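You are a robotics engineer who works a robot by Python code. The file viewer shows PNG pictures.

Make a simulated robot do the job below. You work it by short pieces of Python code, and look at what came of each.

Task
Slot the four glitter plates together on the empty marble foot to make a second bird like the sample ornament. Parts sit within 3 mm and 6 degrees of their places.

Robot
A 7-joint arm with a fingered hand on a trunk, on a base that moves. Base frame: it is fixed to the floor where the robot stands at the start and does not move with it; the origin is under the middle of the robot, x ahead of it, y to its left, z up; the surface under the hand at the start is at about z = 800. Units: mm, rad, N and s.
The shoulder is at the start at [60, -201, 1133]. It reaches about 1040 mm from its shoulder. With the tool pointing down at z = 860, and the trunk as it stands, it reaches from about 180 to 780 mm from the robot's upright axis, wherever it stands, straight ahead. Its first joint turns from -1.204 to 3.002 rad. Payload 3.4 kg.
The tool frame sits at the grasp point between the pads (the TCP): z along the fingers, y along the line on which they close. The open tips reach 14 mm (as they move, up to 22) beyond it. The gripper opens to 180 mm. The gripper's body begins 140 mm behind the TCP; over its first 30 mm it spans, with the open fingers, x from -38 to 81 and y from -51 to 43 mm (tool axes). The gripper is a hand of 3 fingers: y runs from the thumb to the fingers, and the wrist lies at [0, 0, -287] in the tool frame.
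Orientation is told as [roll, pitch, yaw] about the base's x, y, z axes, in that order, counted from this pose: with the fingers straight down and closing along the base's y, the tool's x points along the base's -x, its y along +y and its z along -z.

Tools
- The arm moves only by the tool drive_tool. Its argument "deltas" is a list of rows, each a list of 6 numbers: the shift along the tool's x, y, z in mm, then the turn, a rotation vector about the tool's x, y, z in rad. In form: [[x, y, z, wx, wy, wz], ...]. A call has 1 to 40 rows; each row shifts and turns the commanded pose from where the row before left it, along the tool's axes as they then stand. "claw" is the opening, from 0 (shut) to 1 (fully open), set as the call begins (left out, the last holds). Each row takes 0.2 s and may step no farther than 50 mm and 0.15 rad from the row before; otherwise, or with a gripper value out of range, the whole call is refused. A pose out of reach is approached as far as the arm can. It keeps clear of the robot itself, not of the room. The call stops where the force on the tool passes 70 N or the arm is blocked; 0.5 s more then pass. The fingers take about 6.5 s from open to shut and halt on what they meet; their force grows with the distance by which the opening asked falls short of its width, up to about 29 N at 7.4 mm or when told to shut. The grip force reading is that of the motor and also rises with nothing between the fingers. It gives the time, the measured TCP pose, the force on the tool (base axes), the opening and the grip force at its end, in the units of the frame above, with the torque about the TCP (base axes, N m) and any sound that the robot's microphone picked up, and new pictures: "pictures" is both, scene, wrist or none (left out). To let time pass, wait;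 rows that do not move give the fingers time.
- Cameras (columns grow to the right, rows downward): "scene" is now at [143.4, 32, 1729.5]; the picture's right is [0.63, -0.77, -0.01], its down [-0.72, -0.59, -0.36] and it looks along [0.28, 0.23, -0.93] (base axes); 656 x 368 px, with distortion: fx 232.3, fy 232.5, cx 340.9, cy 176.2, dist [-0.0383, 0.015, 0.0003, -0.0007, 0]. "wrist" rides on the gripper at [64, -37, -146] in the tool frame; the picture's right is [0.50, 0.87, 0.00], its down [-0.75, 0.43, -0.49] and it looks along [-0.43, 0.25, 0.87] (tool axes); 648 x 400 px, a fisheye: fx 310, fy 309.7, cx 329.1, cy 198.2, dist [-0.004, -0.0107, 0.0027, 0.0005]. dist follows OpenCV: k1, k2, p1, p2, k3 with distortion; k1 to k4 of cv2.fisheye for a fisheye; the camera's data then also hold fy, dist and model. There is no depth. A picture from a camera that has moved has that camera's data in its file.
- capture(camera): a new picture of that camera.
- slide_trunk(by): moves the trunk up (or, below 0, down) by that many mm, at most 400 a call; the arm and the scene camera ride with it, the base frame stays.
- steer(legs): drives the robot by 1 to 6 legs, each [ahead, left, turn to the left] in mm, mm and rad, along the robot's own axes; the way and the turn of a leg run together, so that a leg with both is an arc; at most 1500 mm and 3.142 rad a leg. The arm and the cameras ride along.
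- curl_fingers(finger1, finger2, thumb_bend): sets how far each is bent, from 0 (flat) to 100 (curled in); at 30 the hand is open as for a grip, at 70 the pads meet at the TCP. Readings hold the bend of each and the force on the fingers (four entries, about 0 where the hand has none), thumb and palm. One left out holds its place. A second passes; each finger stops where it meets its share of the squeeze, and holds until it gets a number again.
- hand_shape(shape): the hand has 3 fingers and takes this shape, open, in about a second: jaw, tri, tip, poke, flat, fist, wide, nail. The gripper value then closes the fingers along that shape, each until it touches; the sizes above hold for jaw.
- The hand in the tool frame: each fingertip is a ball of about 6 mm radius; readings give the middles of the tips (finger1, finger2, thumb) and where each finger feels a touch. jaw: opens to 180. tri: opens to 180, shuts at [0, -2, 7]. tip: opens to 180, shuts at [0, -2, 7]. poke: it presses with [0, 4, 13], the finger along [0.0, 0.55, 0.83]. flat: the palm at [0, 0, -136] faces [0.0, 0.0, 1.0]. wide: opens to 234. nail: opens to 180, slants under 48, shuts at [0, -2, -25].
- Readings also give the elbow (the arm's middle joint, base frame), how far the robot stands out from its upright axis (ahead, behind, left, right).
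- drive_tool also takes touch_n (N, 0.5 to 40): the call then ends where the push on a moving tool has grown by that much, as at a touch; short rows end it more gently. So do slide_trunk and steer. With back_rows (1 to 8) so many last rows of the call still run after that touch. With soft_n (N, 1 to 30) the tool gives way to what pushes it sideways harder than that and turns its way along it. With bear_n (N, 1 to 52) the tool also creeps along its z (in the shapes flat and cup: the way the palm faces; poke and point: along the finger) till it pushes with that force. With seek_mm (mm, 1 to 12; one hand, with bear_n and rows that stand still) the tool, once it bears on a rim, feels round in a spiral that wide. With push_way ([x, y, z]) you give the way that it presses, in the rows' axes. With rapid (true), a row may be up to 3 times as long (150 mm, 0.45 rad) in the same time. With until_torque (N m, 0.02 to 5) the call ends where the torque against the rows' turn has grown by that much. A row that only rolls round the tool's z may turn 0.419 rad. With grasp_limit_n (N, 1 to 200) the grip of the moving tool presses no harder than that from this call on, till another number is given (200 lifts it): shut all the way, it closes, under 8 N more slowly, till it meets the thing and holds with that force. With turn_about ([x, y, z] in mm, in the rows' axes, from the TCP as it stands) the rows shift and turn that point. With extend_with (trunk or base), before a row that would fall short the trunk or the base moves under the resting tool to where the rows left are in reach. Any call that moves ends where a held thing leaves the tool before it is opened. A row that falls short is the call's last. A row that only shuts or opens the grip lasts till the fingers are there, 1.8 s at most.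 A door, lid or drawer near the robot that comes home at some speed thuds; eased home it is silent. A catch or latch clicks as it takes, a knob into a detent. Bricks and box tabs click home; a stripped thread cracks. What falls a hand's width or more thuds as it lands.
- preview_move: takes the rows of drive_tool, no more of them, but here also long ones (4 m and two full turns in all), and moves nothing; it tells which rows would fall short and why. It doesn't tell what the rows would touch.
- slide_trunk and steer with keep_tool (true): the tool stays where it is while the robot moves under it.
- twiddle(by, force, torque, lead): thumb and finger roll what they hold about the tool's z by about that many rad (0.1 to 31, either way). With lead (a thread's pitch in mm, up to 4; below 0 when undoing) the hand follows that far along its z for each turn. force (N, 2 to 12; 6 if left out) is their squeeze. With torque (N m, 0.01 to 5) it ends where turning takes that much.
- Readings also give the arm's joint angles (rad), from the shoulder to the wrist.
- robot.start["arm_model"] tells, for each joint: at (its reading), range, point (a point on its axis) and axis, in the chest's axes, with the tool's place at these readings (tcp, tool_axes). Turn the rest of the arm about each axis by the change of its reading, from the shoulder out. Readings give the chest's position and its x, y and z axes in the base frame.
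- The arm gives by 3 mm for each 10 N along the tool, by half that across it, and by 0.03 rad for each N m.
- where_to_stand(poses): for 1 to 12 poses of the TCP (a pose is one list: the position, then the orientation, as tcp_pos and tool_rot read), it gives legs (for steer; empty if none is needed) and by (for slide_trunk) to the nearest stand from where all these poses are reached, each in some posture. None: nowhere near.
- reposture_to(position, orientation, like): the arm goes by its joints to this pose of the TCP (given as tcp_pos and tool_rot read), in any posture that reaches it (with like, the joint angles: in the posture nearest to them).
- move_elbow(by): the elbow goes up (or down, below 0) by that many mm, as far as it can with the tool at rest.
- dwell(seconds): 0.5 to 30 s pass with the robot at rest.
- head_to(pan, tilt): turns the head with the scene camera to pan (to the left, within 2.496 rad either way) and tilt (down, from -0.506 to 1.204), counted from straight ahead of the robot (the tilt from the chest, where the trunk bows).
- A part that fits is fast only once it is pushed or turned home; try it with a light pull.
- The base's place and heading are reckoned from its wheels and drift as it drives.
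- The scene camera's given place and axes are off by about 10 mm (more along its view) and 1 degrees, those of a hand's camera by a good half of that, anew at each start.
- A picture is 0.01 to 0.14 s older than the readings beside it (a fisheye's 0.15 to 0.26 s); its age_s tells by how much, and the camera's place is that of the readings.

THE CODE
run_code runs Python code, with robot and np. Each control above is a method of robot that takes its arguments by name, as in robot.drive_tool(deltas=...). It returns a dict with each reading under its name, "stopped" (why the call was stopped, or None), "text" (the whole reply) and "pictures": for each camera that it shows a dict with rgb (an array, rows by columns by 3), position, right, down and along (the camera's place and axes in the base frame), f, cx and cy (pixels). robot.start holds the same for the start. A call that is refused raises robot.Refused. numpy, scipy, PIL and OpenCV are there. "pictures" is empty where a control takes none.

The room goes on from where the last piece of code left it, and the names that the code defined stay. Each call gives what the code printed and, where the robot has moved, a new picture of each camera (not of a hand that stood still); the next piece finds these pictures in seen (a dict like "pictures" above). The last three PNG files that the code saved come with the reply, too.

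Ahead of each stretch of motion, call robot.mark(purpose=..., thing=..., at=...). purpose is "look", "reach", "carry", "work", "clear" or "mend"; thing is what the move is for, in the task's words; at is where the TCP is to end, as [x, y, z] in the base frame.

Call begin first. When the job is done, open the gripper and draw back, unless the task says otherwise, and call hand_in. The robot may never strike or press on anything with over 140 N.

Request:
begin()

```text
The code runs in /workdir/runs/start0.
t: 0.0
tcp_pos: [504.9, -142.1, 1054.3]
tool_rot: [0.0, 0.002, -0.001]
force: [-0.5, 1.4, 0.0]
torque: [-0.01, 0.04, 0.01]
grip_width: 180.0
finger_force: 0.1
shape: jaw
bend: [30.0, 30.0, 30.0]
finger forces: [0.1, 0.0, 0.1, 0.1, 0.0, 0.1]
fingertips: [[83.7, 47.6, 7.4], [-82.7, 47.4, 6.7], [-0.1, -95.7, 6.7]]
joint angles: [1.845, 0.709, -1.203, 1.686, -1.403, 2.012, 2.604]
elbow: [368.2, -429.7, 1188.9]
trunk travel left (down, up): [-241.0, 301.0]
robot x, y, heading: [-1.9, 2.2, 0.002]
stands out: [617.0, 255.0, 235.0, 516.0]
chest position: [44.6, -5.2, 1134.3]
chest axes: [[0.9904, 0.0006, -0.1382], [0.0, 1.0, 0.004], [0.1382, -0.004, 0.9904]]
head pan, tilt: [0.686, 1.201]
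at 0 s; pictures: scene, wrist
```

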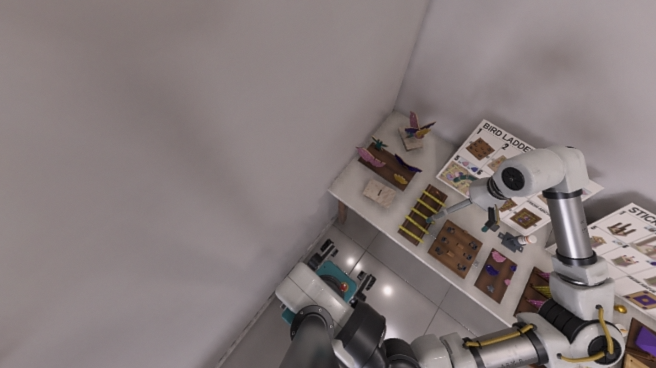

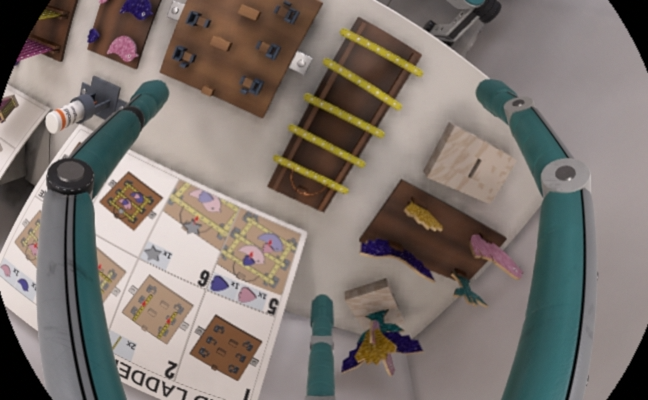

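```python
import cv2, json
from PIL import Image
s=robot.start
print({k:v for k,v in s.items() if k not in('pictures','text')})
for k,p in s['pictures'].items():
    print(k,{a:b for a,b in p.items() if a!='rgb'})
def crop(p,box,sc,name):
    im=p['rgb'] if isinstance(p,dict) else p
    x0,y0,x1,y1=box
    c=cv2.resize(im[y0:y1,x0:x1],None,fx=sc,fy=sc,interpolation=cv2.INTER_CUBIC)
    Image.fromarray(c).save(name)
crop(s['pictures']['scene'],(320,90,480,250),6,'a.png')
crop(s['pictures']['wrist'],(320,100,560,400),4,'b.png')
```

```text
{'stopped': None, 't': 0.0, 'tcp_pos': [504.9, -142.1, 1054.3], 'tool_rot': [0.0, 0.002, -0.001], 'force': [-0.5, 1.4, 0.0], 'torque': [-0.01, 0.04, 0.01], 'grip_width': 180.0, 'finger_force': 0.1, 'shape': 'jaw', 'bend': [30.0, 30.0, 30.0], 'finger forces': [0.1, 0.0, 0.1, 0.1, 0.0, 0.1], 'fingertips': [[83.7, 47.6, 7.4], [-82.7, 47.4, 6.7], [-0.1, -95.7, 6.7]], 'joint angles': [1.845, 0.709, -1.203, 1.686, -1.403, 2.012, 2.604], 'elbow': [368.2, -429.7, 1188.9], 'trunk travel left (down, up)': [-241.0, 301.0], 'robot x, y, heading': [-1.9, 2.2, 0.002], 'stands out': [617.0, 255.0, 235.0, 516.0], 'chest position': [44.6, -5.2, 1134.3], 'chest axes': [[0.9904, 0.0006, -0.1382], [0.0, 1.0, 0.004], [0.1382, -0.004, 0.9904]], 'head pan, tilt': [0.686, 1.201], 'arm_model': {'at': [1.84551, 0.7093, -1.20271, 1.68546, -1.40237, 2.01219, 2.60386], 'range': [[-1.15192, 2.96706], [-0.40143, 2.56563], [-2.56563, 2.56563], [0.03491, 2.51327], [-2.86234, 2.86234], [-2.00713, 2.00713], [-3.00197, 3.00197]], 'point': [[15.5, -121.5, 0.7], [15.4, -196.4, 0.9], [99.6, -271.6, 25.3], [311.6, -424.1, 98.6], [382.0, -353.6, 162.1], [422.0, -131.3, 270.5], [429.7, -131.7, 216.0]], 'axis': [[-0.0006, -1.0, 0.004], [0.275, -0.004, -0.9614], [0.7292, -0.6508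, 0.2113], [-0.4821, -0.2695, 0.8336], [0.3989, 0.7796, 0.4828], [-0.8498, 0.5121, -0.1248], [0.1411, -0.0071, -0.99]], 'slides': [False, False, False, False, False, False, False], 'tcp': [462.5, -133.4, -13.9], 'tool_axes': [[-0.99, -0.0001, -0.1411], [0.0009, 1.0, -0.0071], [0.1411, -0.0071, -0.99]]}}
scene {'position': array([ 143.4,   32. , 1729.5]), 'right': array([ 0.633 , -0.7742, -0.0056]), 'down': array([-0.723 , -0.5885, -0.3619]), 'along': array([ 0.2769,  0.2331, -0.9322]), 'f': 232.3, 'cx': 340.9, 'cy': 176.2, 'fy': 232.5, 'dist': array([-0.0383,  0.015 ,  0.0003, -0.0007,  0.    ]), 'model': 'radial', 'age_s': 0.02}
wrist {'position': array([ 440.4, -181.1, 1199.1]), 'right': array([-5.018e-01,  8.650e-01,  7.000e-04]), 'down': array([0.7533, 0.4366, 0.4919]), 'along': array([ 0.4252,  0.2474, -0.8706]), 'f': 310.0, 'cx': 329.1, 'cy': 198.2, 'fy': 309.7, 'dist': array([-0.004 , -0.0107,  0.0027,  0.0005]), 'model': 'fisheye', 'age_s': 0.175}
at 0 s; pictures: a.png, b.png
```

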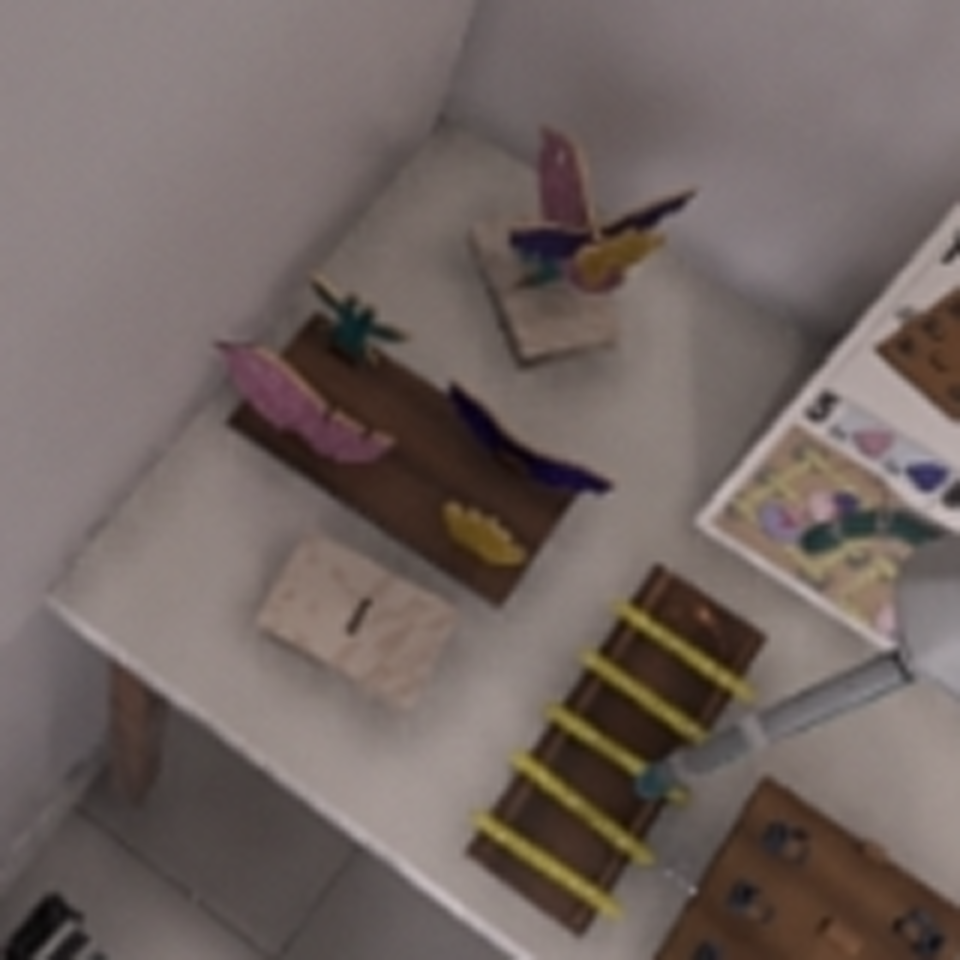

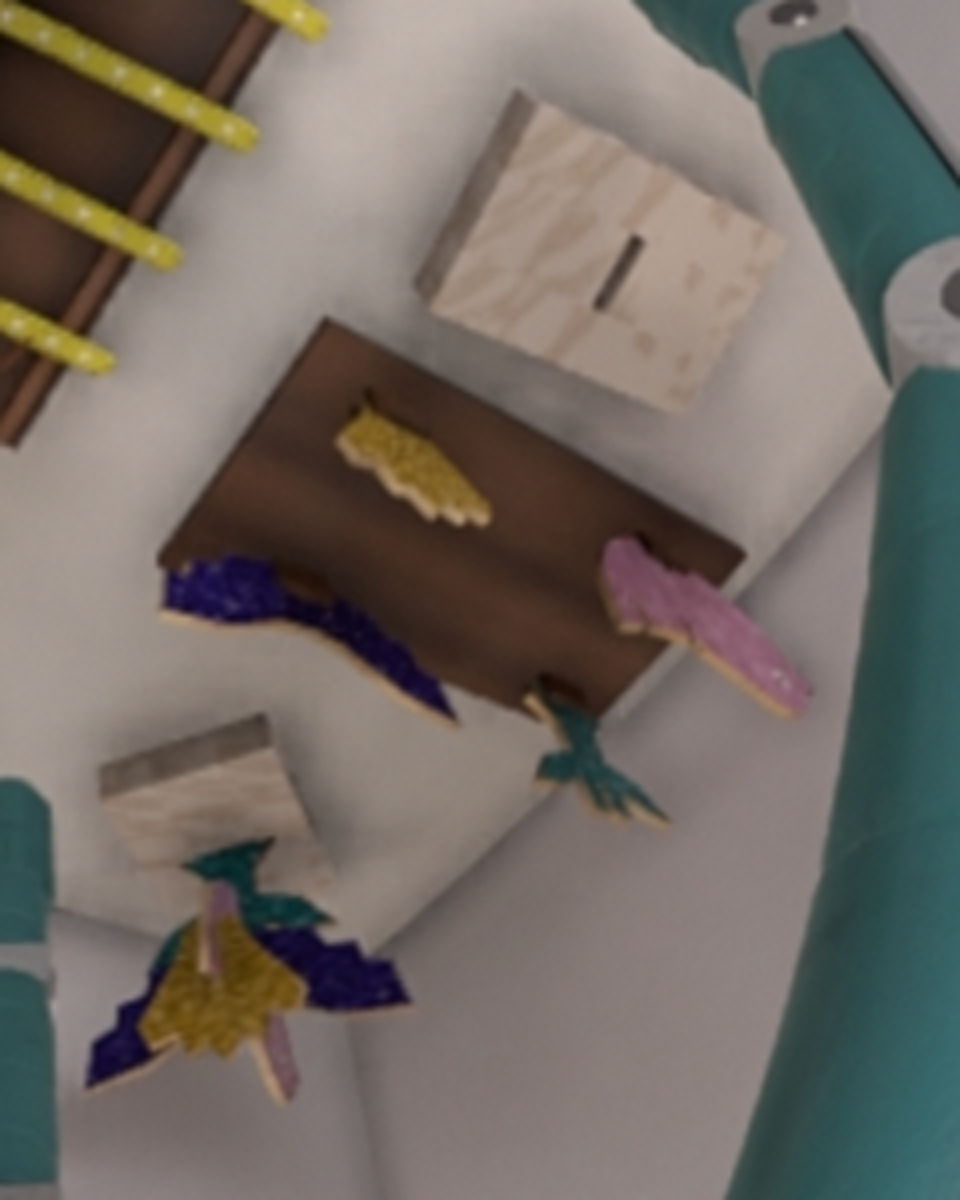

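```python
from scipy.spatial.transform import Rotation as Rot
np.set_printoptions(precision=3,suppress=True,linewidth=150)
def Kmat(p): return np.array([[p['f'],0,p['cx']],[0,p.get('fy',p['f']),p['cy']],[0,0,1.]])
def Rcam(p): return np.array([p['right'],p['down'],p['along']],float).T
def raycam(p,uv):
    uv=np.array(uv,float).reshape(-1,1,2)
    if p['model']=='fisheye':
        x=(uv[:,0,0]-p['cx'])/p['f']; y=(uv[:,0,1]-p['cy'])/p['fy']
        td=np.hypot(x,y); t=td.copy(); k=p['dist']
        for i in range(20): t=td/(1+k[0]*t**2+k[1]*t**4+k[2]*t**6+k[3]*t**8)
        s_=np.sin(t)/np.maximum(td,1e-9)
        d=np.c_[x*s_,y*s_,np.cos(t)]
    else:
        n=cv2.undistortPoints(uv,Kmat(p),np.array(p['dist'],float)).reshape(-1,2)
        d=np.c_[n,np.ones(len(n))]
    return d/np.linalg.norm(d,axis=1)[:,None]
def ray(p,uv): return raycam(p,uv)@Rcam(p).T
def proj(p,X):
    X=np.array(X,float).reshape(-1,3); c=(X-p['position'])@Rcam(p)
    if p['model']=='fisheye':
        r=np.hypot(c[:,0],c[:,1]); t=np.arctan2(r,c[:,2]); k=p['dist']
        td=t*(1+k[0]*t**2+k[1]*t**4+k[2]*t**6+k[3]*t**8)
        return np.c_[p['cx']+p['f']*td*c[:,0]/np.maximum(r,1e-9),p['cy']+p['fy']*td*c[:,1]/np.maximum(r,1e-9)]
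    return cv2.projectPoints(c,np.zeros(3),np.zeros(3),Kmat(p),np.array(p['dist'],float))[0].reshape(-1,2)
def onz(p,uv,z):
    d=ray(p,uv); return p['position']+d*((z-p['position'][2])/d[:,2])[:,None]
def tri(obs):
    A=np.zeros((3,3));b=np.zeros(3)
    for p,uv in obs:
        d=ray(p,uv)[0];M=np.eye(3)-np.outer(d,d);A+=M;b+=M@p['position']
    X=np.linalg.solve(A,b)
    return X,[float(np.round(np.linalg.norm(proj(p,X)[0]-uv),2)) for p,uv in obs]
S0=s['pictures']['scene'];W0=s['pictures']['wrist']
sa=lambda x,y:(320+(x+.5)/6-.5,90+(y+.5)/6-.5)
wb=lambda x,y:(320+(x+.5)/4-.5,100+(y+.5)/4-.5)
for n,a,b in [('slot near',(352,632),(638,238)),('slot far',(368,600),(600,307)),('foot NL',(257,625),(785,240)),('foot FL',(313,537),(680,412)),('foot FR',(457,612),(432,310)),('foot NR',(405,707),(540,102)),
 ('rack NL',(230,420),(745,553)),('rack NR',(500,603),(330,320)),('pink tip',(220,345),(805,712)),('green tipL',(313,280),(670,823)),('blue L',(452,385),(460,725)),('blue R',(612,487),(165,612)),('sample tail',(548,128),(287,1102)),('sample wingR',(695,192),(88,1088)),('sample wingL',(512,235),(410,1003)),('table corner',(440,122),(370,955))]:
    print(n,*tri([(S0,sa(*a)),(W0,wb(*b))]))
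print(onz(S0,[sa(50,600),sa(440,122),sa(530,958)],800))
```

```text
slot near [459.546  93.28  795.704] [1.25, 3.41]
slot far [488.308  98.768 794.545] [1.73, 4.69]
foot NL [421.506 147.929 800.129] [1.54, 4.03]
foot FL [500.402 155.988 804.458] [2.18, 5.7]
foot FR [526.699  45.093 783.583] [2.06, 5.71]
foot NR [442.682  33.437 779.617] [0.92, 2.56]
rack NL [540.148 260.334 790.058] [1.74, 4.11]
rack NR [559.001  24.053 761.842] [1.58, 4.31]
pink tip [558.859 284.296 862.703] [3.36, 7.98]
green tipL [633.924 260.028 874.49 ] [2.86, 6.72]
blue L [640.735 138.458 854.049] [3.29, 8.46]
blue R [655.121   7.328 840.382] [3.72, 10.21]
sample tail [820.155 185.978 920.809] [4.73, 10.18]
sample wingR [817.436  75.219 942.597] [4.24, 9.58]
sample wingL [715.082 157.287 936.795] [4.01, 9.76]
table corner [859.388 288.619 791.214] [1.3, 2.56]
[[ 338.425  268.583  800.   ]
 [ 845.472  286.788  800.   ]
 [ 349.263 -125.834  800.   ]]
at 0 s; pictures: none, as the robot has not moved
```

```python
R0=np.diag([-1.,1,-1])
def RofE(e): return Rot.from_euler('xyz',e).as_matrix()@R0
def EofR(R): return Rot.from_matrix(R@R0).as_euler('xyz')
last=s
LOG=[]
def pose(r=None):
    r=r or last
    return np.array(r['tcp_pos'],float),RofE(r['tool_rot'])
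def rows_between(p0,Ra,p1,Rb,step=25,astep=0.1,n=None):
    rv=Rot.from_matrix(Ra.T@Rb).as_rotvec()
    if n is None: n=max(1,int(np.ceil(max(np.linalg.norm(p1-p0)/step,np.linalg.norm(rv)/astep))))
    rows=[];R=Ra.copy()
    for i in range(n):
        rows.append([float(v) for v in np.r_[R.T@((p1-p0)/n),rv/n]])
        R=R@Rot.from_rotvec(rv/n).as_matrix()
    return rows
def path_rows(wps,start=None,step=25,astep=0.1):
    p,R=start or pose(); rows=[]
    for q,Q in wps:
        q=np.array(q,float); Q=np.array(Q,float)
        if Q.shape==(3,): Q=RofE(Q)
        rows+=rows_between(p,R,q,Q,step,astep); p,R=q,Q
    return rows
def show(r):
    for k in ['stopped','t','tcp_pos','tool_rot','force','torque','grip_width','finger_force','finger forces','fingertips','joint angles','elbow','chest position']:
        print(k,r.get(k),end='; ')
    print()
rows=path_rows([((500,90,965),(0,-0.42,0))])
print(len(rows)); print(robot.preview_move(deltas=rows)['text'])
for wp in [((650,130,1030),(0,-0.2,0.3)),((630,230,960),(0,0,1.57)),((630,230,870),(0,0,1.57))]:
    print(wp,robot.preview_move(deltas=path_rows([((500,90,965),(0,-0.42,0)),wp],step=50,astep=.15))['text'])
print(robot.where_to_stand(poses=[[630,230,960,0,0,1.57],[630,230,870,0,0,1.57],[475,95,880,0,0,0],[475,95,1000,0,0,0],[475,95,1000,0.4,0,0],[475,95,1000,-0.4,0,0]])['text'])
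```

```text
10
every row is in reach
fingertips at the last pose, as now bent (base frame): [[426.0, 139.0, 925.0], [577.0, 139.0, 993.0], [502.0, -5.0, 959.0]]
((650, 130, 1030), (0, -0.2, 0.3)) every row is in reach
fingertips at the last pose, as now bent (base frame): [[558.0, 154.0, 1007.0], [713.0, 202.0, 1040.0], [678.0, 40.0, 1024.0]]
((630, 230, 960), (0, 0, 1.57)) every row is in reach
fingertips at the last pose, as now bent (base frame): [[581.0, 148.0, 954.0], [581.0, 314.0, 954.0], [725.0, 231.0, 954.0]]
((630, 230, 870), (0, 0, 1.57)) every row is in reach
fingertips at the last pose, as now bent (base frame): [[581.0, 148.0, 864.0], [581.0, 314.0, 863.0], [725.0, 231.0, 864.0]]
legs: [[225.0, -75.0, 0.0]]
by: 0.0
at 0 s; pictures: scene, wrist
```

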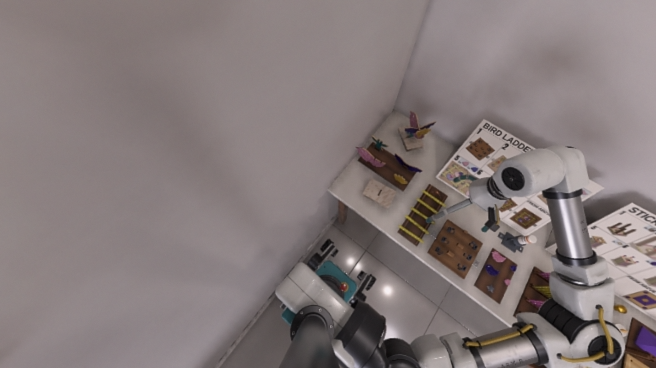

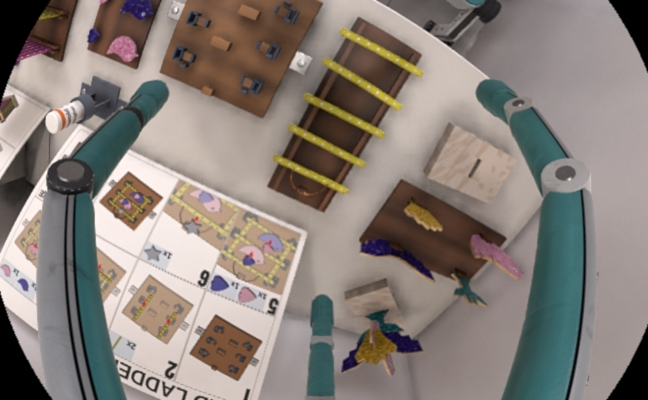

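```python
VIEWS={}
def snap(name,n=6,cam='wrist'):
    ims=[];r=None
    for i in range(n):
        r=robot.capture(camera=cam); p=r['pictures'][cam]; ims.append(p['rgb'].astype(np.float32))
    q=dict(p); q['f32']=np.mean(ims[1:] if n>2 else ims,0); q['rgb']=np.clip(q['f32']+.5,0,255).astype(np.uint8)
    q['read']={k:v for k,v in last.items() if k not in('pictures','text')}
    q['capread']={k:v for k,v in r.items() if k not in('pictures',)}
    VIEWS[name]=q; return q
W0=snap('W0'); S0=snap('S0',cam='scene')
print(W0['capread'])
def drive(rows,**kw):
    global last
    last=robot.drive_tool(deltas=rows,**kw); LOG.append({k:v for k,v in last.items() if k!='pictures'}); show(last); return last
def go(wps,step=25,astep=0.1,**kw):
    return drive(path_rows(wps,step=step,astep=astep),**kw)
robot.mark(purpose='look',thing='glitter plates, marble foot and sample ornament',at=[500,90,965])
go([((500,90,965),(0,-0.42,0))])
A=snap('A')
crop(A,(0,0,648,400),2,'a.png')
```

```text
{'stopped': None, 'text': 'taken', 'taken': ''}
stopped None; t 2.8; tcp_pos [501.5, 88.0, 966.6]; tool_rot [-0.002, -0.419, 0.004]; force [-1.1, -0.3, -0.2]; torque [0.02, -0.01, -0.02]; grip_width 180.0; finger_force 0.1; finger forces [0.0, 0.0, 0.1, 0.0, 0.1, 0.0]; fingertips [[83.7, 47.6, 7.4], [-82.7, 47.4, 6.7], [-0.1, -95.7, 6.7]]; joint angles [2.709, 0.007, -2.297, 1.881, -1.061, 0.806, 3.007]; elbow [282.6, -178.5, 1444.7]; chest position [44.0, -2.0, 1135.7];
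at 3 s; pictures: scene, wrist, a.png
```

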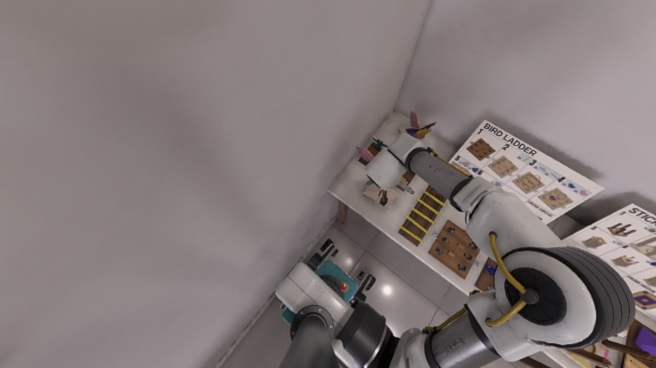

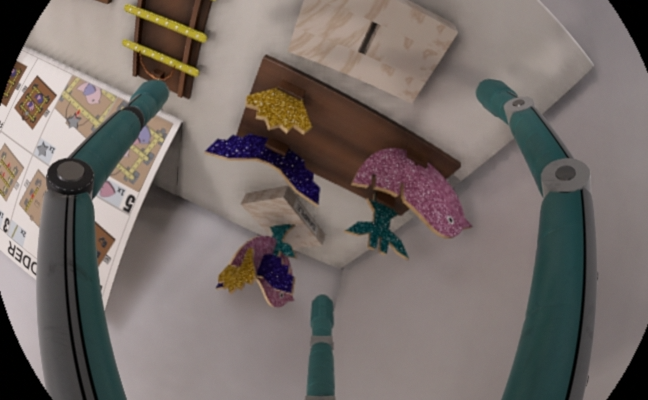

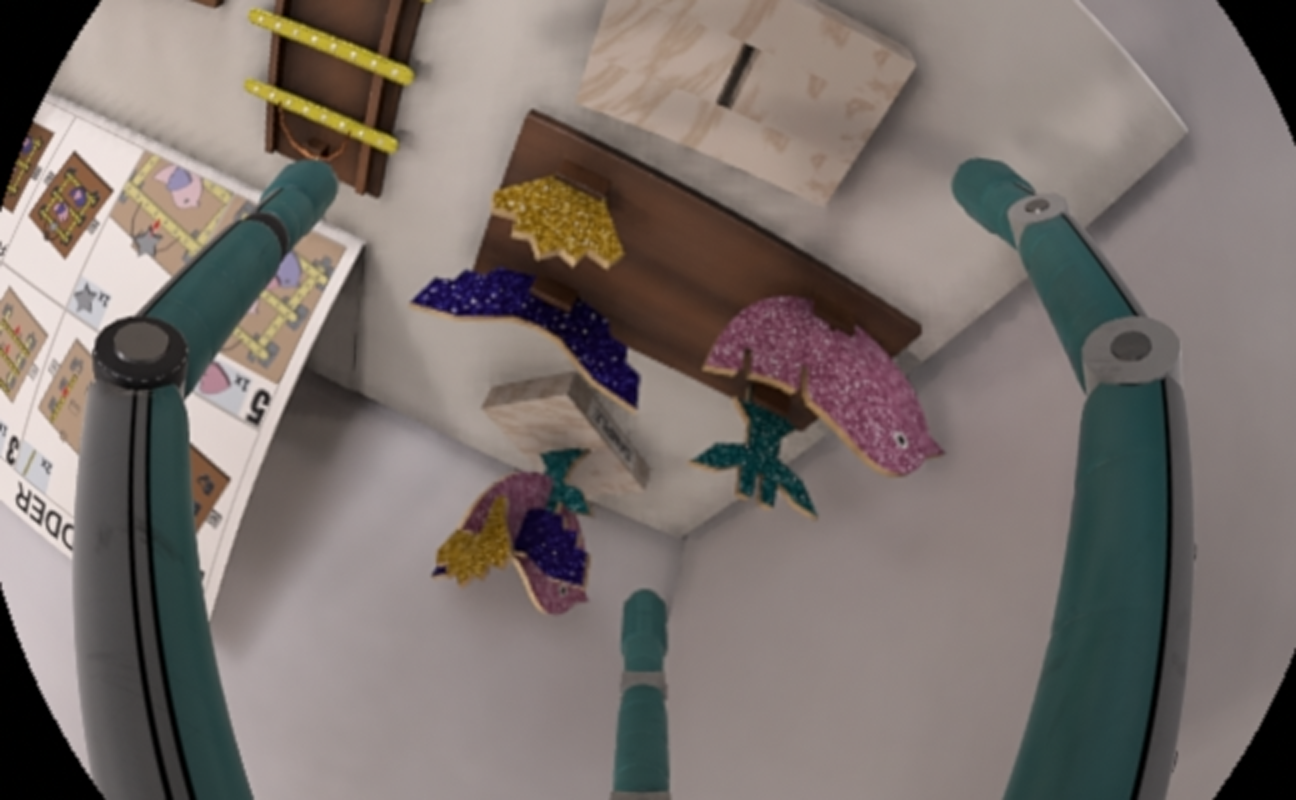

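```python
def sample(p,X,shape):
    uv=proj(p,X.reshape(-1,3)).astype(np.float32).reshape(*shape,2)
    src=p.get('f32',p['rgb'].astype(np.float32))
    return cv2.remap(src,uv[...,0],uv[...,1],cv2.INTER_LANCZOS4)
def u8(im,g=1.0,gam=1.0): return np.clip(255*(np.clip(im*g,0,255)/255)**gam,0,255).astype(np.uint8)
def virt(p,X,half,N=900,up=(0,0,1)):
    X=np.array(X,float); a=X-p['position']; a/=np.linalg.norm(a)
    r=np.cross(a,up); r/=np.linalg.norm(r); d=np.cross(a,r)
    t=(np.arange(N)-N/2)*2*half/N
    G=X+t[None,:,None]*r+t[:,None,None]*d
    return sample(p,G,(N,N))
def ortho(p,O,U,V,ur,vr,sc=8,grid=10,g=1.3,gam=0.8):
    O,U,V=[np.array(v,float) for v in(O,U,V)]
    us=np.arange(ur[0],ur[1],np.sign(ur[1]-ur[0])/sc); vs=np.arange(vr[1],vr[0],-1/sc)
    G=O+us[None,:,None]*U+vs[:,None,None]*V
    im=u8(sample(p,G,G.shape[:2]),g,gam).copy()
    if grid:
        ov=im.copy()
        for u in range(int(np.ceil(min(ur)/grid)*grid),int(max(ur))+1,grid):
            x=int(round(abs(u-ur[0])*sc)); cv2.line(ov,(x,0),(x,im.shape[0]),(0,255,255),1); 
        for v in range(int(np.ceil(vr[0]/grid)*grid),int(vr[1])+1,grid):
            y=int(round((vr[1]-v)*sc)); cv2.line(ov,(0,y),(im.shape[1],y),(0,255,255),1)
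        im=cv2.addWeighted(im,.75,ov,.25,0)
        for u in range(int(np.ceil(min(ur)/grid)*grid),int(max(ur))+1,grid):
            cv2.putText(im,str(u),(int(abs(u-ur[0])*sc)+2,12),0,.4,(255,255,0),1)
        for v in range(int(np.ceil(vr[0]/grid)*grid),int(vr[1])+1,grid):
            cv2.putText(im,str(v),(2,int((vr[1]-v)*sc)-2),0,.4,(255,255,0),1)
    return im
def save(im,n): Image.fromarray(im).save(n)
def gcrop(p,box,sc,name=None,g=1.3,gam=0.8,grid=10):
    x0,y0,x1,y1=box
    xs=(x0+np.arange((x1-x0)*sc)/sc).astype(np.float32); ys=(y0+np.arange((y1-y0)*sc)/sc).astype(np.float32)
    X,Y=np.meshgrid(xs,ys)
    im=u8(cv2.remap(p.get('f32',p['rgb'].astype(np.float32)),X,Y,cv2.INTER_LANCZOS4),g,gam).copy()
    if grid:
        for u in range(-(-x0//grid)*grid,x1,grid):
            cv2.line(im,((u-x0)*sc,0),((u-x0)*sc,6),(0,255,255),1); cv2.putText(im,str(u),((u-x0)*sc+2,16),0,.35,(0,255,255),1)
        for v in range(-(-y0//grid)*grid,y1,grid):
            cv2.line(im,(0,(v-y0)*sc),(6,(v-y0)*sc),(0,255,255),1); cv2.putText(im,str(v),(8,(v-y0)*sc+4),0,.35,(0,255,255),1)
    if name: save(im,name)
    return im
save(u8(virt(A,(770,135,880),110),1.3,.8),'a.png')
gcrop(A,(335,135,485,270),8,'b.png')
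gcrop(A,(195,70,335,215),8,'c.png')
```

```text
at 3 s; pictures: a.png, b.png, c.png
```

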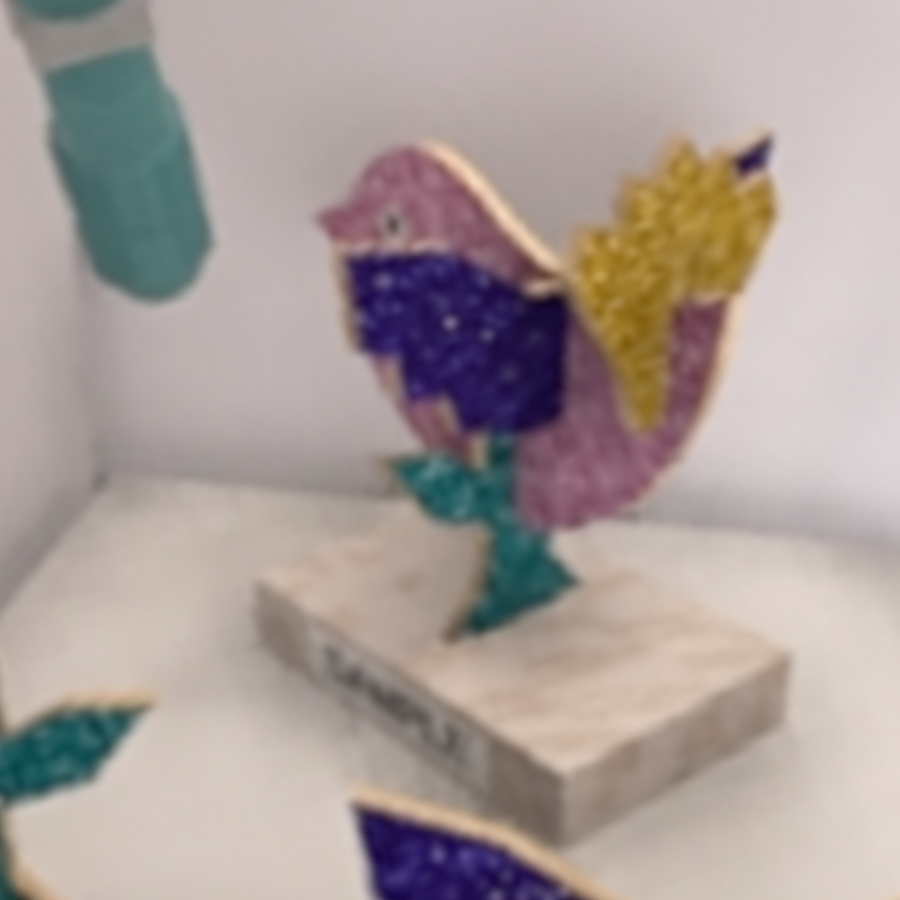

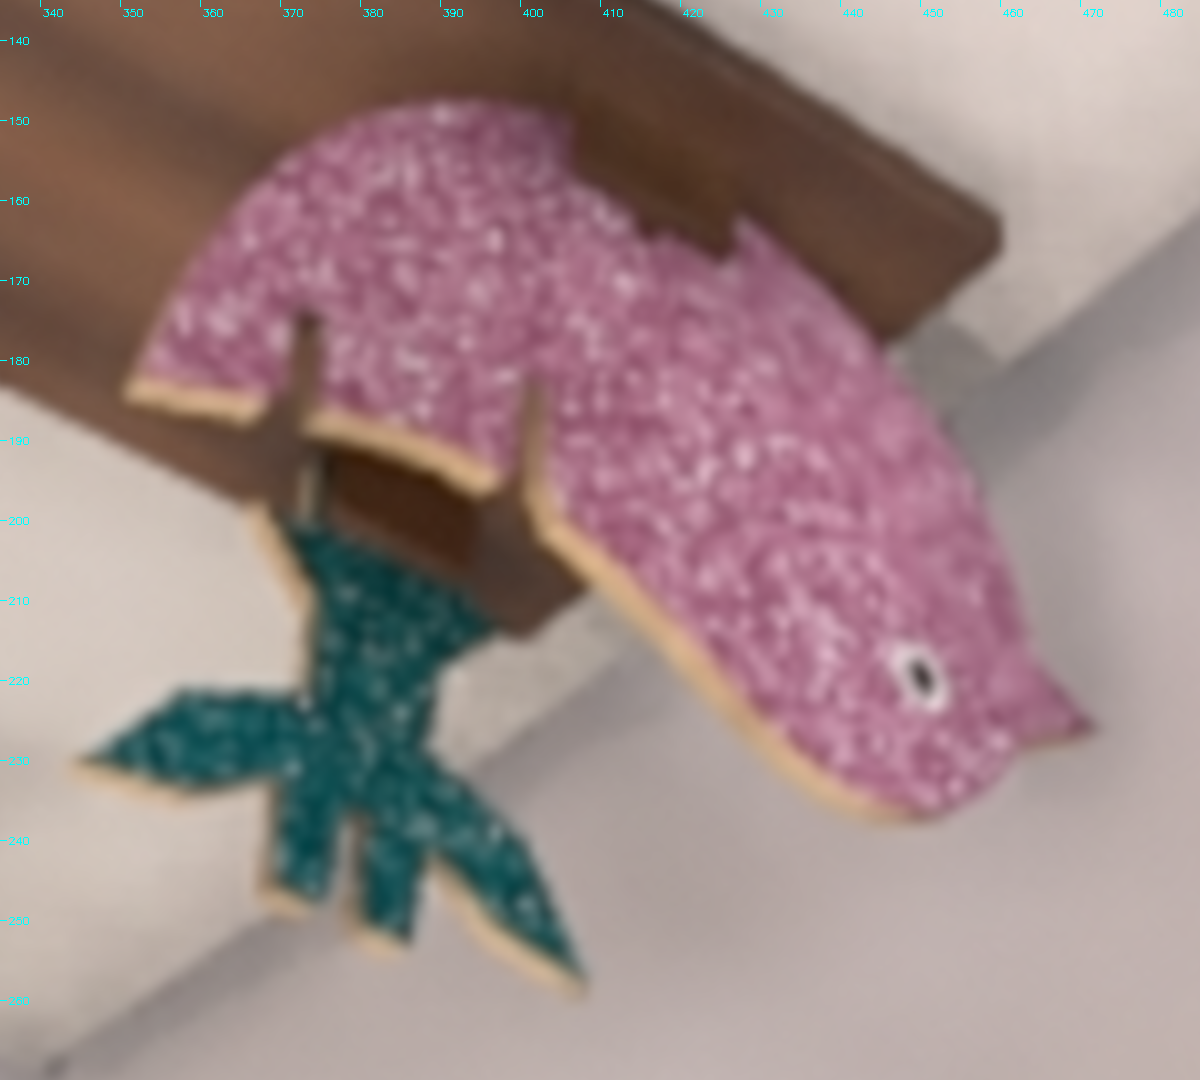

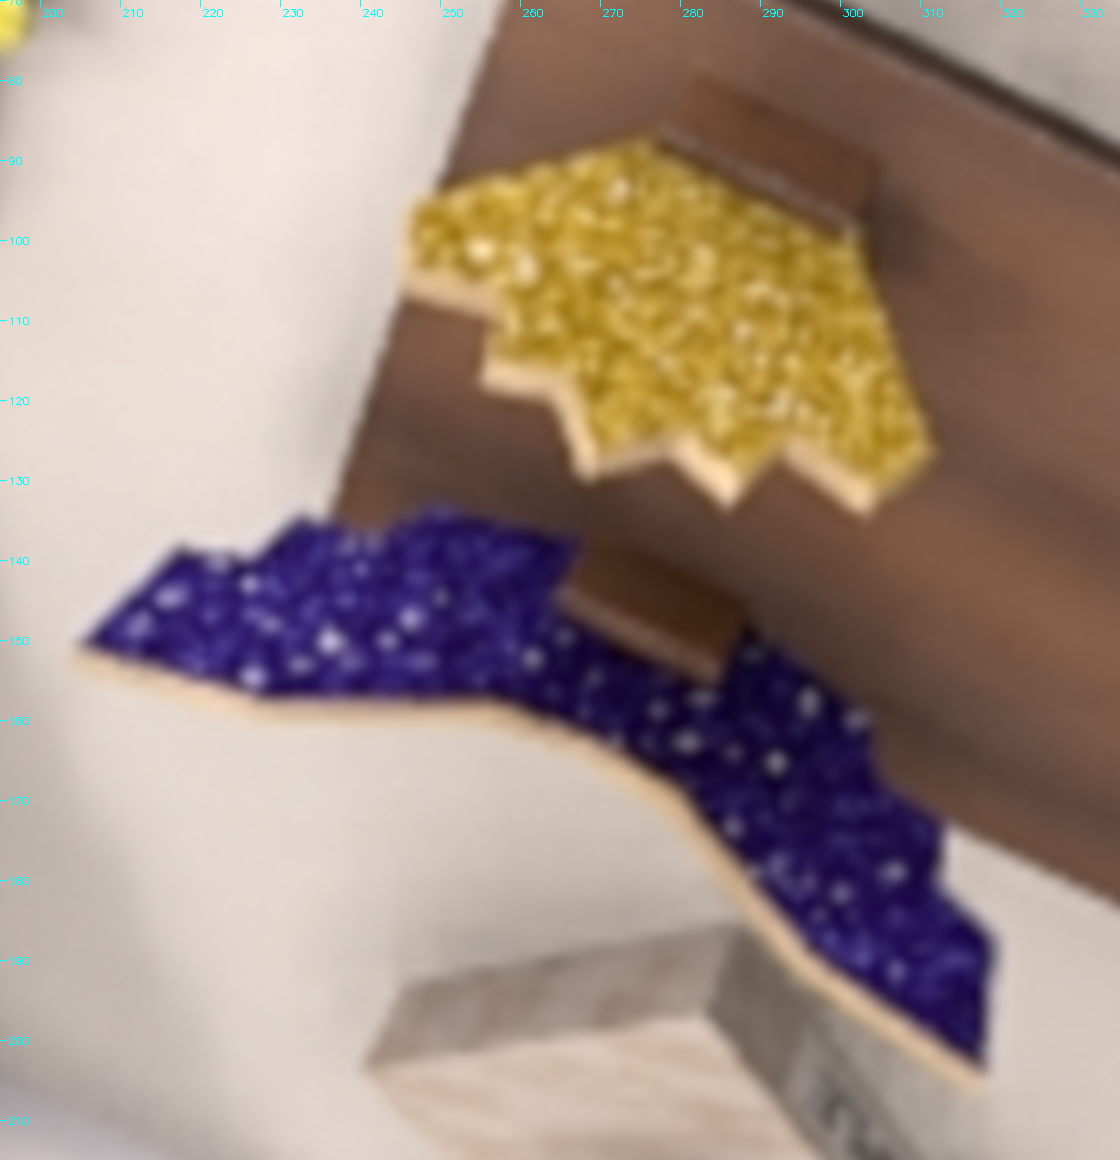

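```python
gcrop(W0,(415,205,535,315),9,'a.png')
gcrop(W0,(345,110,525,290),6,'b.png')
gcrop(A,(250,0,470,120),5,'c.png')
print({a:b for a,b in A.items() if a in('position','right','down','along')})
p,R=pose(); print((A['position']-p)@R, R.T@Rcam(A))
p,R=pose(s); print((W0['position']-p)@R, R.T@Rcam(W0))
print(last['text'])
```

```text
{'position': array([ 381.1,   48.4, 1073. ]), 'right': array([-0.46 ,  0.864, -0.204]), 'down': array([0.486, 0.437, 0.757]), 'along': array([ 0.743,  0.249, -0.621])}
[  66.84   -39.41  -146.166] [[ 0.5   -0.753 -0.427]
 [ 0.866  0.434  0.247]
 [-0.001 -0.494  0.87 ]]
[  64.75   -39.064 -144.671] [[ 0.503 -0.752 -0.427]
 [ 0.864  0.437  0.248]
 [ 0.    -0.493  0.87 ]]
t: 2.8
tcp_pos: [501.5, 88.0, 966.6]
tool_rot: [-0.002, -0.419, 0.004]
force: [-1.1, -0.3, -0.2]
torque: [0.02, -0.01, -0.02]
grip_width: 180.0
finger_force: 0.1
shape: jaw
bend: [30.0, 30.0, 30.0]
finger forces: [0.0, 0.0, 0.1, 0.0, 0.1, 0.0]
fingertips: [[83.7, 47.6, 7.4], [-82.7, 47.4, 6.7], [-0.1, -95.7, 6.7]]
joint angles: [2.709, 0.007, -2.297, 1.881, -1.061, 0.806, 3.007]
elbow: [282.6, -178.5, 1444.7]
joints allow a turn about the tool's z of: [0.349, -6.109]
trunk travel left (down, up): [-241.0, 301.0]
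robot x, y, heading: [-2.0, 2.1, 0.002]
stands out: [590.0, 255.0, 236.0, 275.0]
chest position: [44.0, -2.0, 1135.7]
chest axes: [[0.9905, 0.0, -0.1375], [0.0002, 1.0, 0.0011], [0.1375, -0.0011, 0.9905]]
head pan, tilt: [0.686, 1.201]
at 3 s; pictures: a.png, b.png, c.png
```

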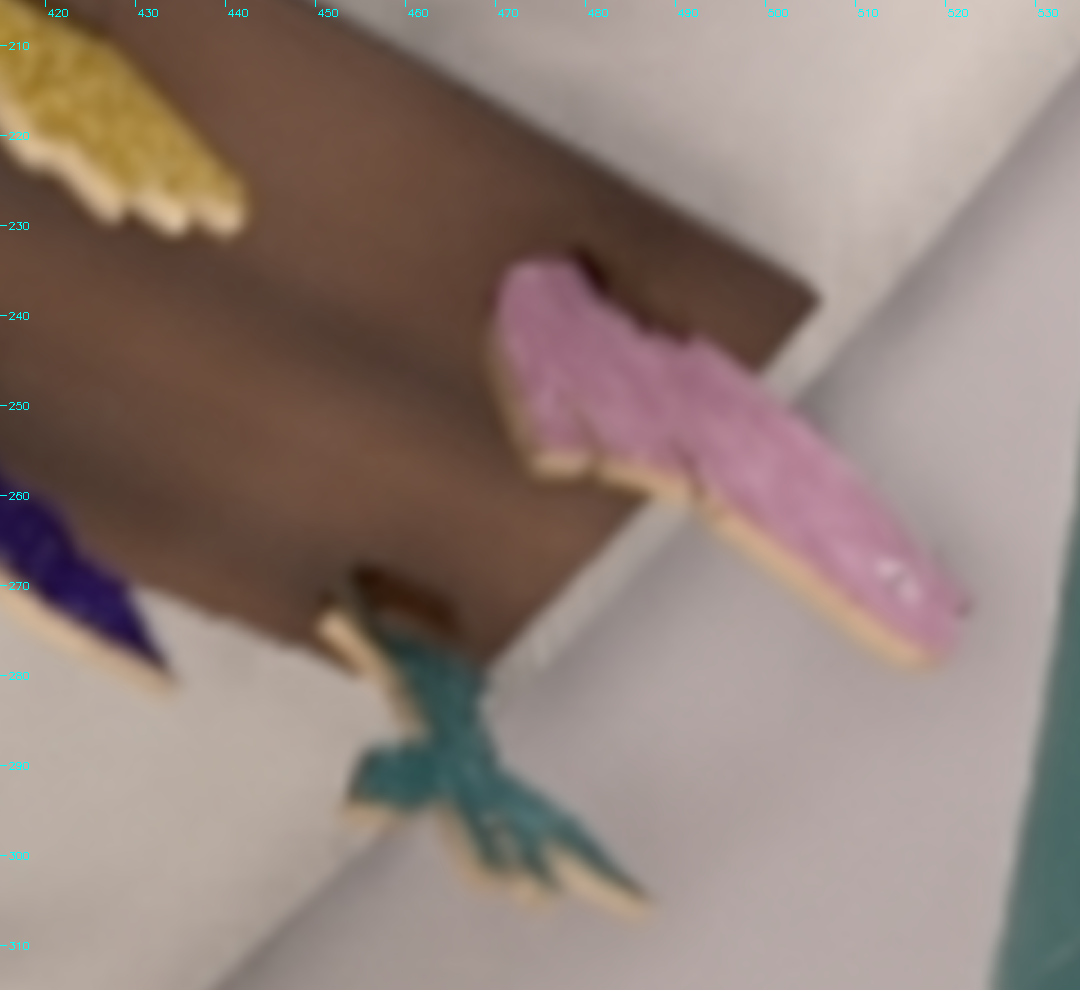

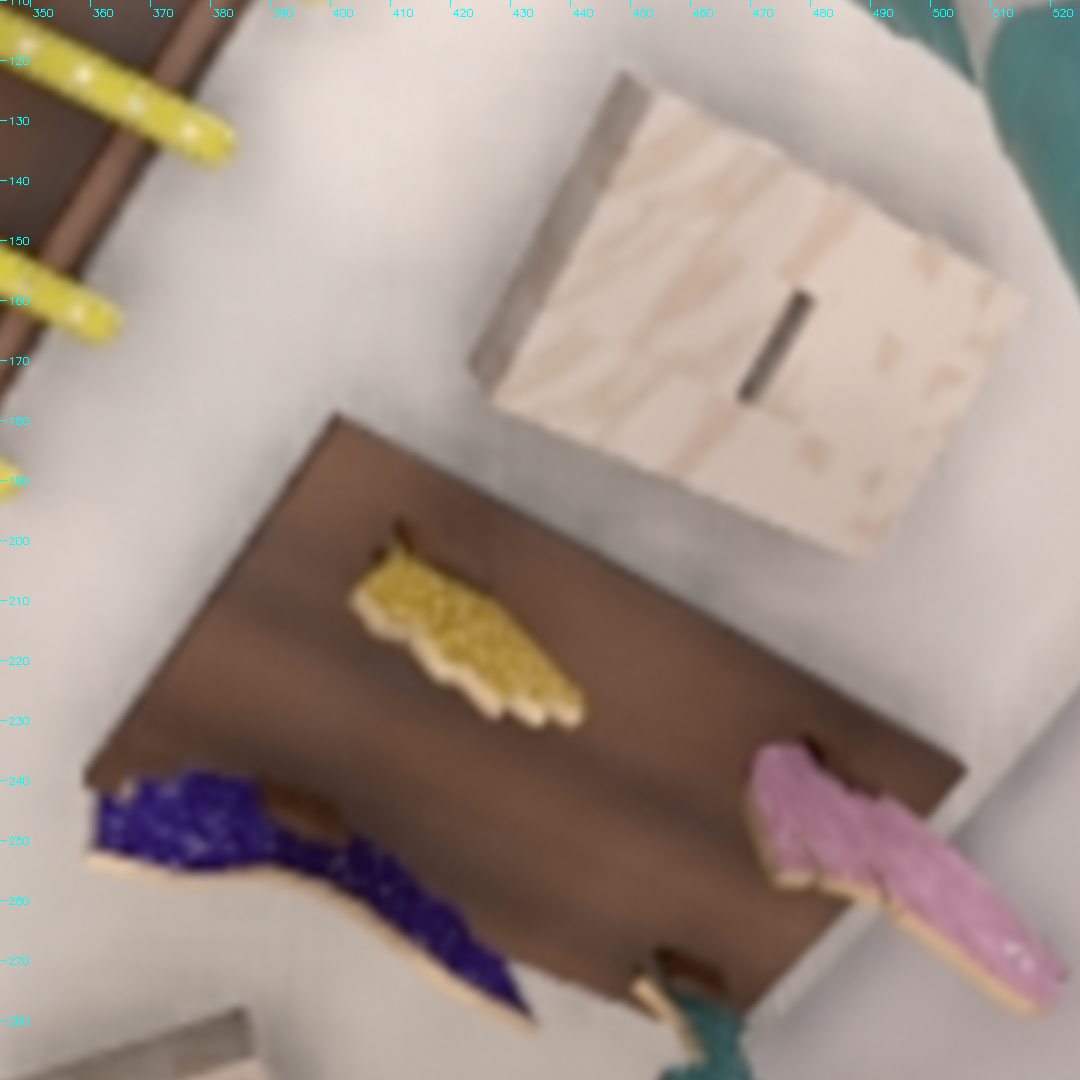

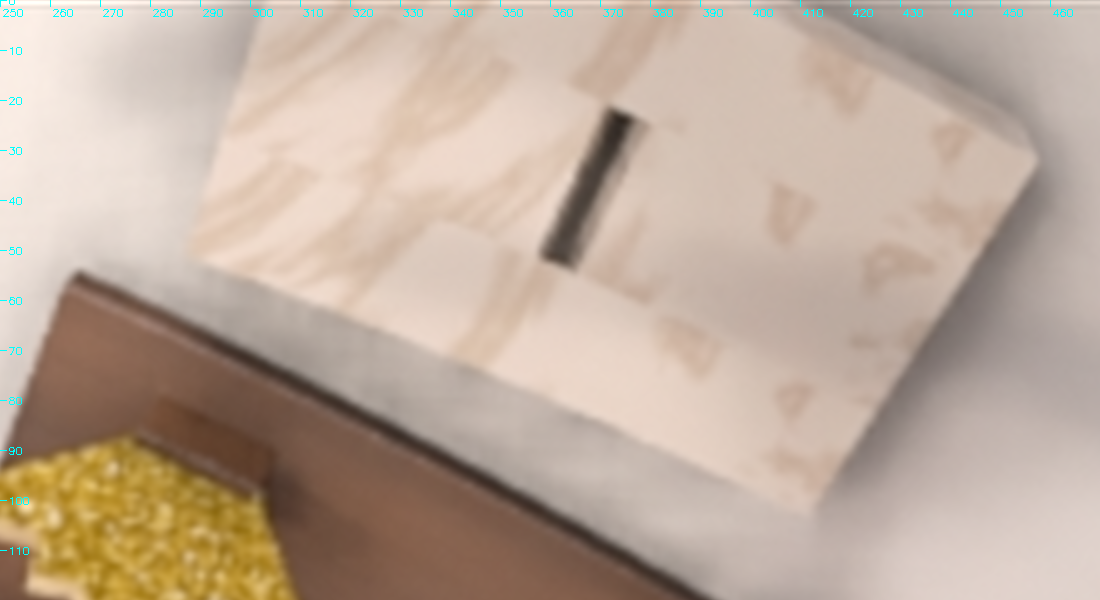

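```python
c_=lambda x0,y0,sc:(lambda x,y:(x0+x/sc,y0+y/sc))
w1=c_(415,205,9);w2=c_(345,110,6);a1=c_(335,135,8);a2=c_(195,70,8);a3=c_(250,0,5)
OBS={}
def ob(n,**kw): OBS.setdefault(n,{}).update(kw)
ob('slotN',W0=w2(806,292),A=a3(624,111))
ob('slotF',W0=w2(744,403),A=a3(557,264))
ob('footNL',W0=w2(1025,297),A=a3(1038,160))
ob('footFL',W0=w2(868,560),A=a3(812,515))
ob('footFR',W0=w2(492,402),A=a3(190,255))
ob('rackNL',W0=w2(968,770),A=a1(1003,245))
ob('rackNR',W0=w2(337,415),A=a3(72,282))
ob('beak',W0=w1(972,608),A=a1(1098,728))
ob('eye',W0=w1(899,579),A=a1(920,678))
ob('ptail',W0=w1(535,455),A=a1(127,380))
ob('gL',W0=w1(650,900),A=a1(587,985))
ob('gR',W0=w1(345,803),A=a1(78,762))
ob('bL',W0=w2(537,1022),A=a2(988,1075))
ob('bR',W0=w2(90,850),A=a2(78,645))
ob('yTop',W0=w2(497,708),A=a2(590,462))
ob('yL',W0=w2(577,712),A=a2(868,497))
for n,o in OBS.items(): print(n,*tri([(VIEWS[k],uv) for k,uv in o.items()]))
```

```text
slotN [459.364  73.295 826.8  ] [1.8, 3.02]
slotF [490.132  79.222 825.547] [1.8, 2.94]
footNL [425.615 131.583 822.744] [1.53, 2.69]
footFL [505.612 144.939 822.468] [1.14, 1.89]
footFR [523.717  23.326 825.805] [1.76, 2.64]
rackNL [542.929 247.451 806.069] [0.79, 1.28]
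rackNR [551.09    2.222 807.913] [1.3, 1.83]
beak [562.299 282.447 864.356] [0.65, 1.08]
eye [560.722 242.727 875.963] [0.47, 0.79]
ptail [566.036 126.382 893.501] [1.24, 2.06]
gL [641.043 253.006 883.896] [0.12, 0.2]
gR [645.81  164.973 884.289] [0.71, 1.05]
bL [645.759 127.382 868.234] [0.84, 1.22]
bR [650.406 -10.557 869.87 ] [1.77, 2.27]
yTop [569.035  42.335 878.48 ] [1.66, 2.51]
yL [566.83   71.279 864.08 ] [1.09, 1.69]
at 3 s; pictures: none, as the robot has not moved
```

```python
CN=np.array([64,-37,-146.]); 
RN=np.array([[0.5,-0.753,-0.427],[0.866,0.435,0.247],[0,-0.493,0.870]])
u_,_,vt=np.linalg.svd(RN); RN=u_@vt
def toolcam(p,c=None,Rc=None):
    q=dict(p); c=CN if c is None else c; Rc=RN if Rc is None else Rc
    q['position']=np.array(c); q['right'],q['down'],q['along']=Rc.T; return q
def tipsfig(v,c=None,Rc=None,h=25,sc=8):
    T=toolcam(v,c,Rc); ims=[]
    for t in v['read']['fingertips']:
        uv=proj(T,t)[0]; x0,y0=int(uv[0])-h,int(uv[1])-h
        im=gcrop(v,(x0,y0,x0+2*h,y0+2*h),sc)
        d=np.array(t)-T['position']; d/=np.linalg.norm(d); a=np.cross(d,[0,1,0]);a/=np.linalg.norm(a);b=np.cross(d,a)
        th=np.linspace(0,6.283,40); c_uv=proj(T,np.array(t)+6*(np.cos(th)[:,None]*a+np.sin(th)[:,None]*b))
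        cv2.polylines(im,[((c_uv-[x0,y0])*sc).astype(np.int32)],True,(255,0,0),1); ims.append(im)
    return np.hstack(ims)
save(tipsfig(A),'a.png')
```

```text
at 3 s; pictures: a.png
```

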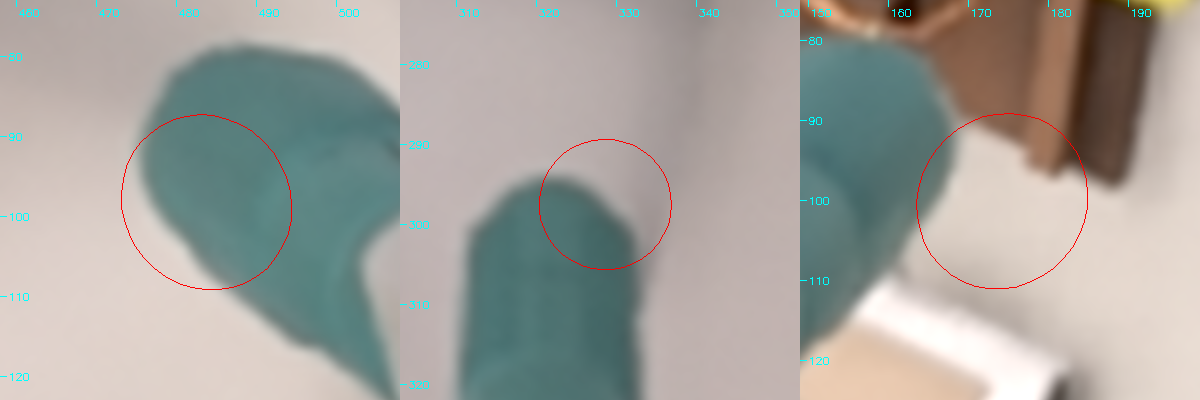

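```python
gcrop(W0,(330,270,440,385),9,'a.png')
gcrop(A,(205,180,355,315),7,'b.png')
```

```text
at 3 s; pictures: a.png, b.png
```

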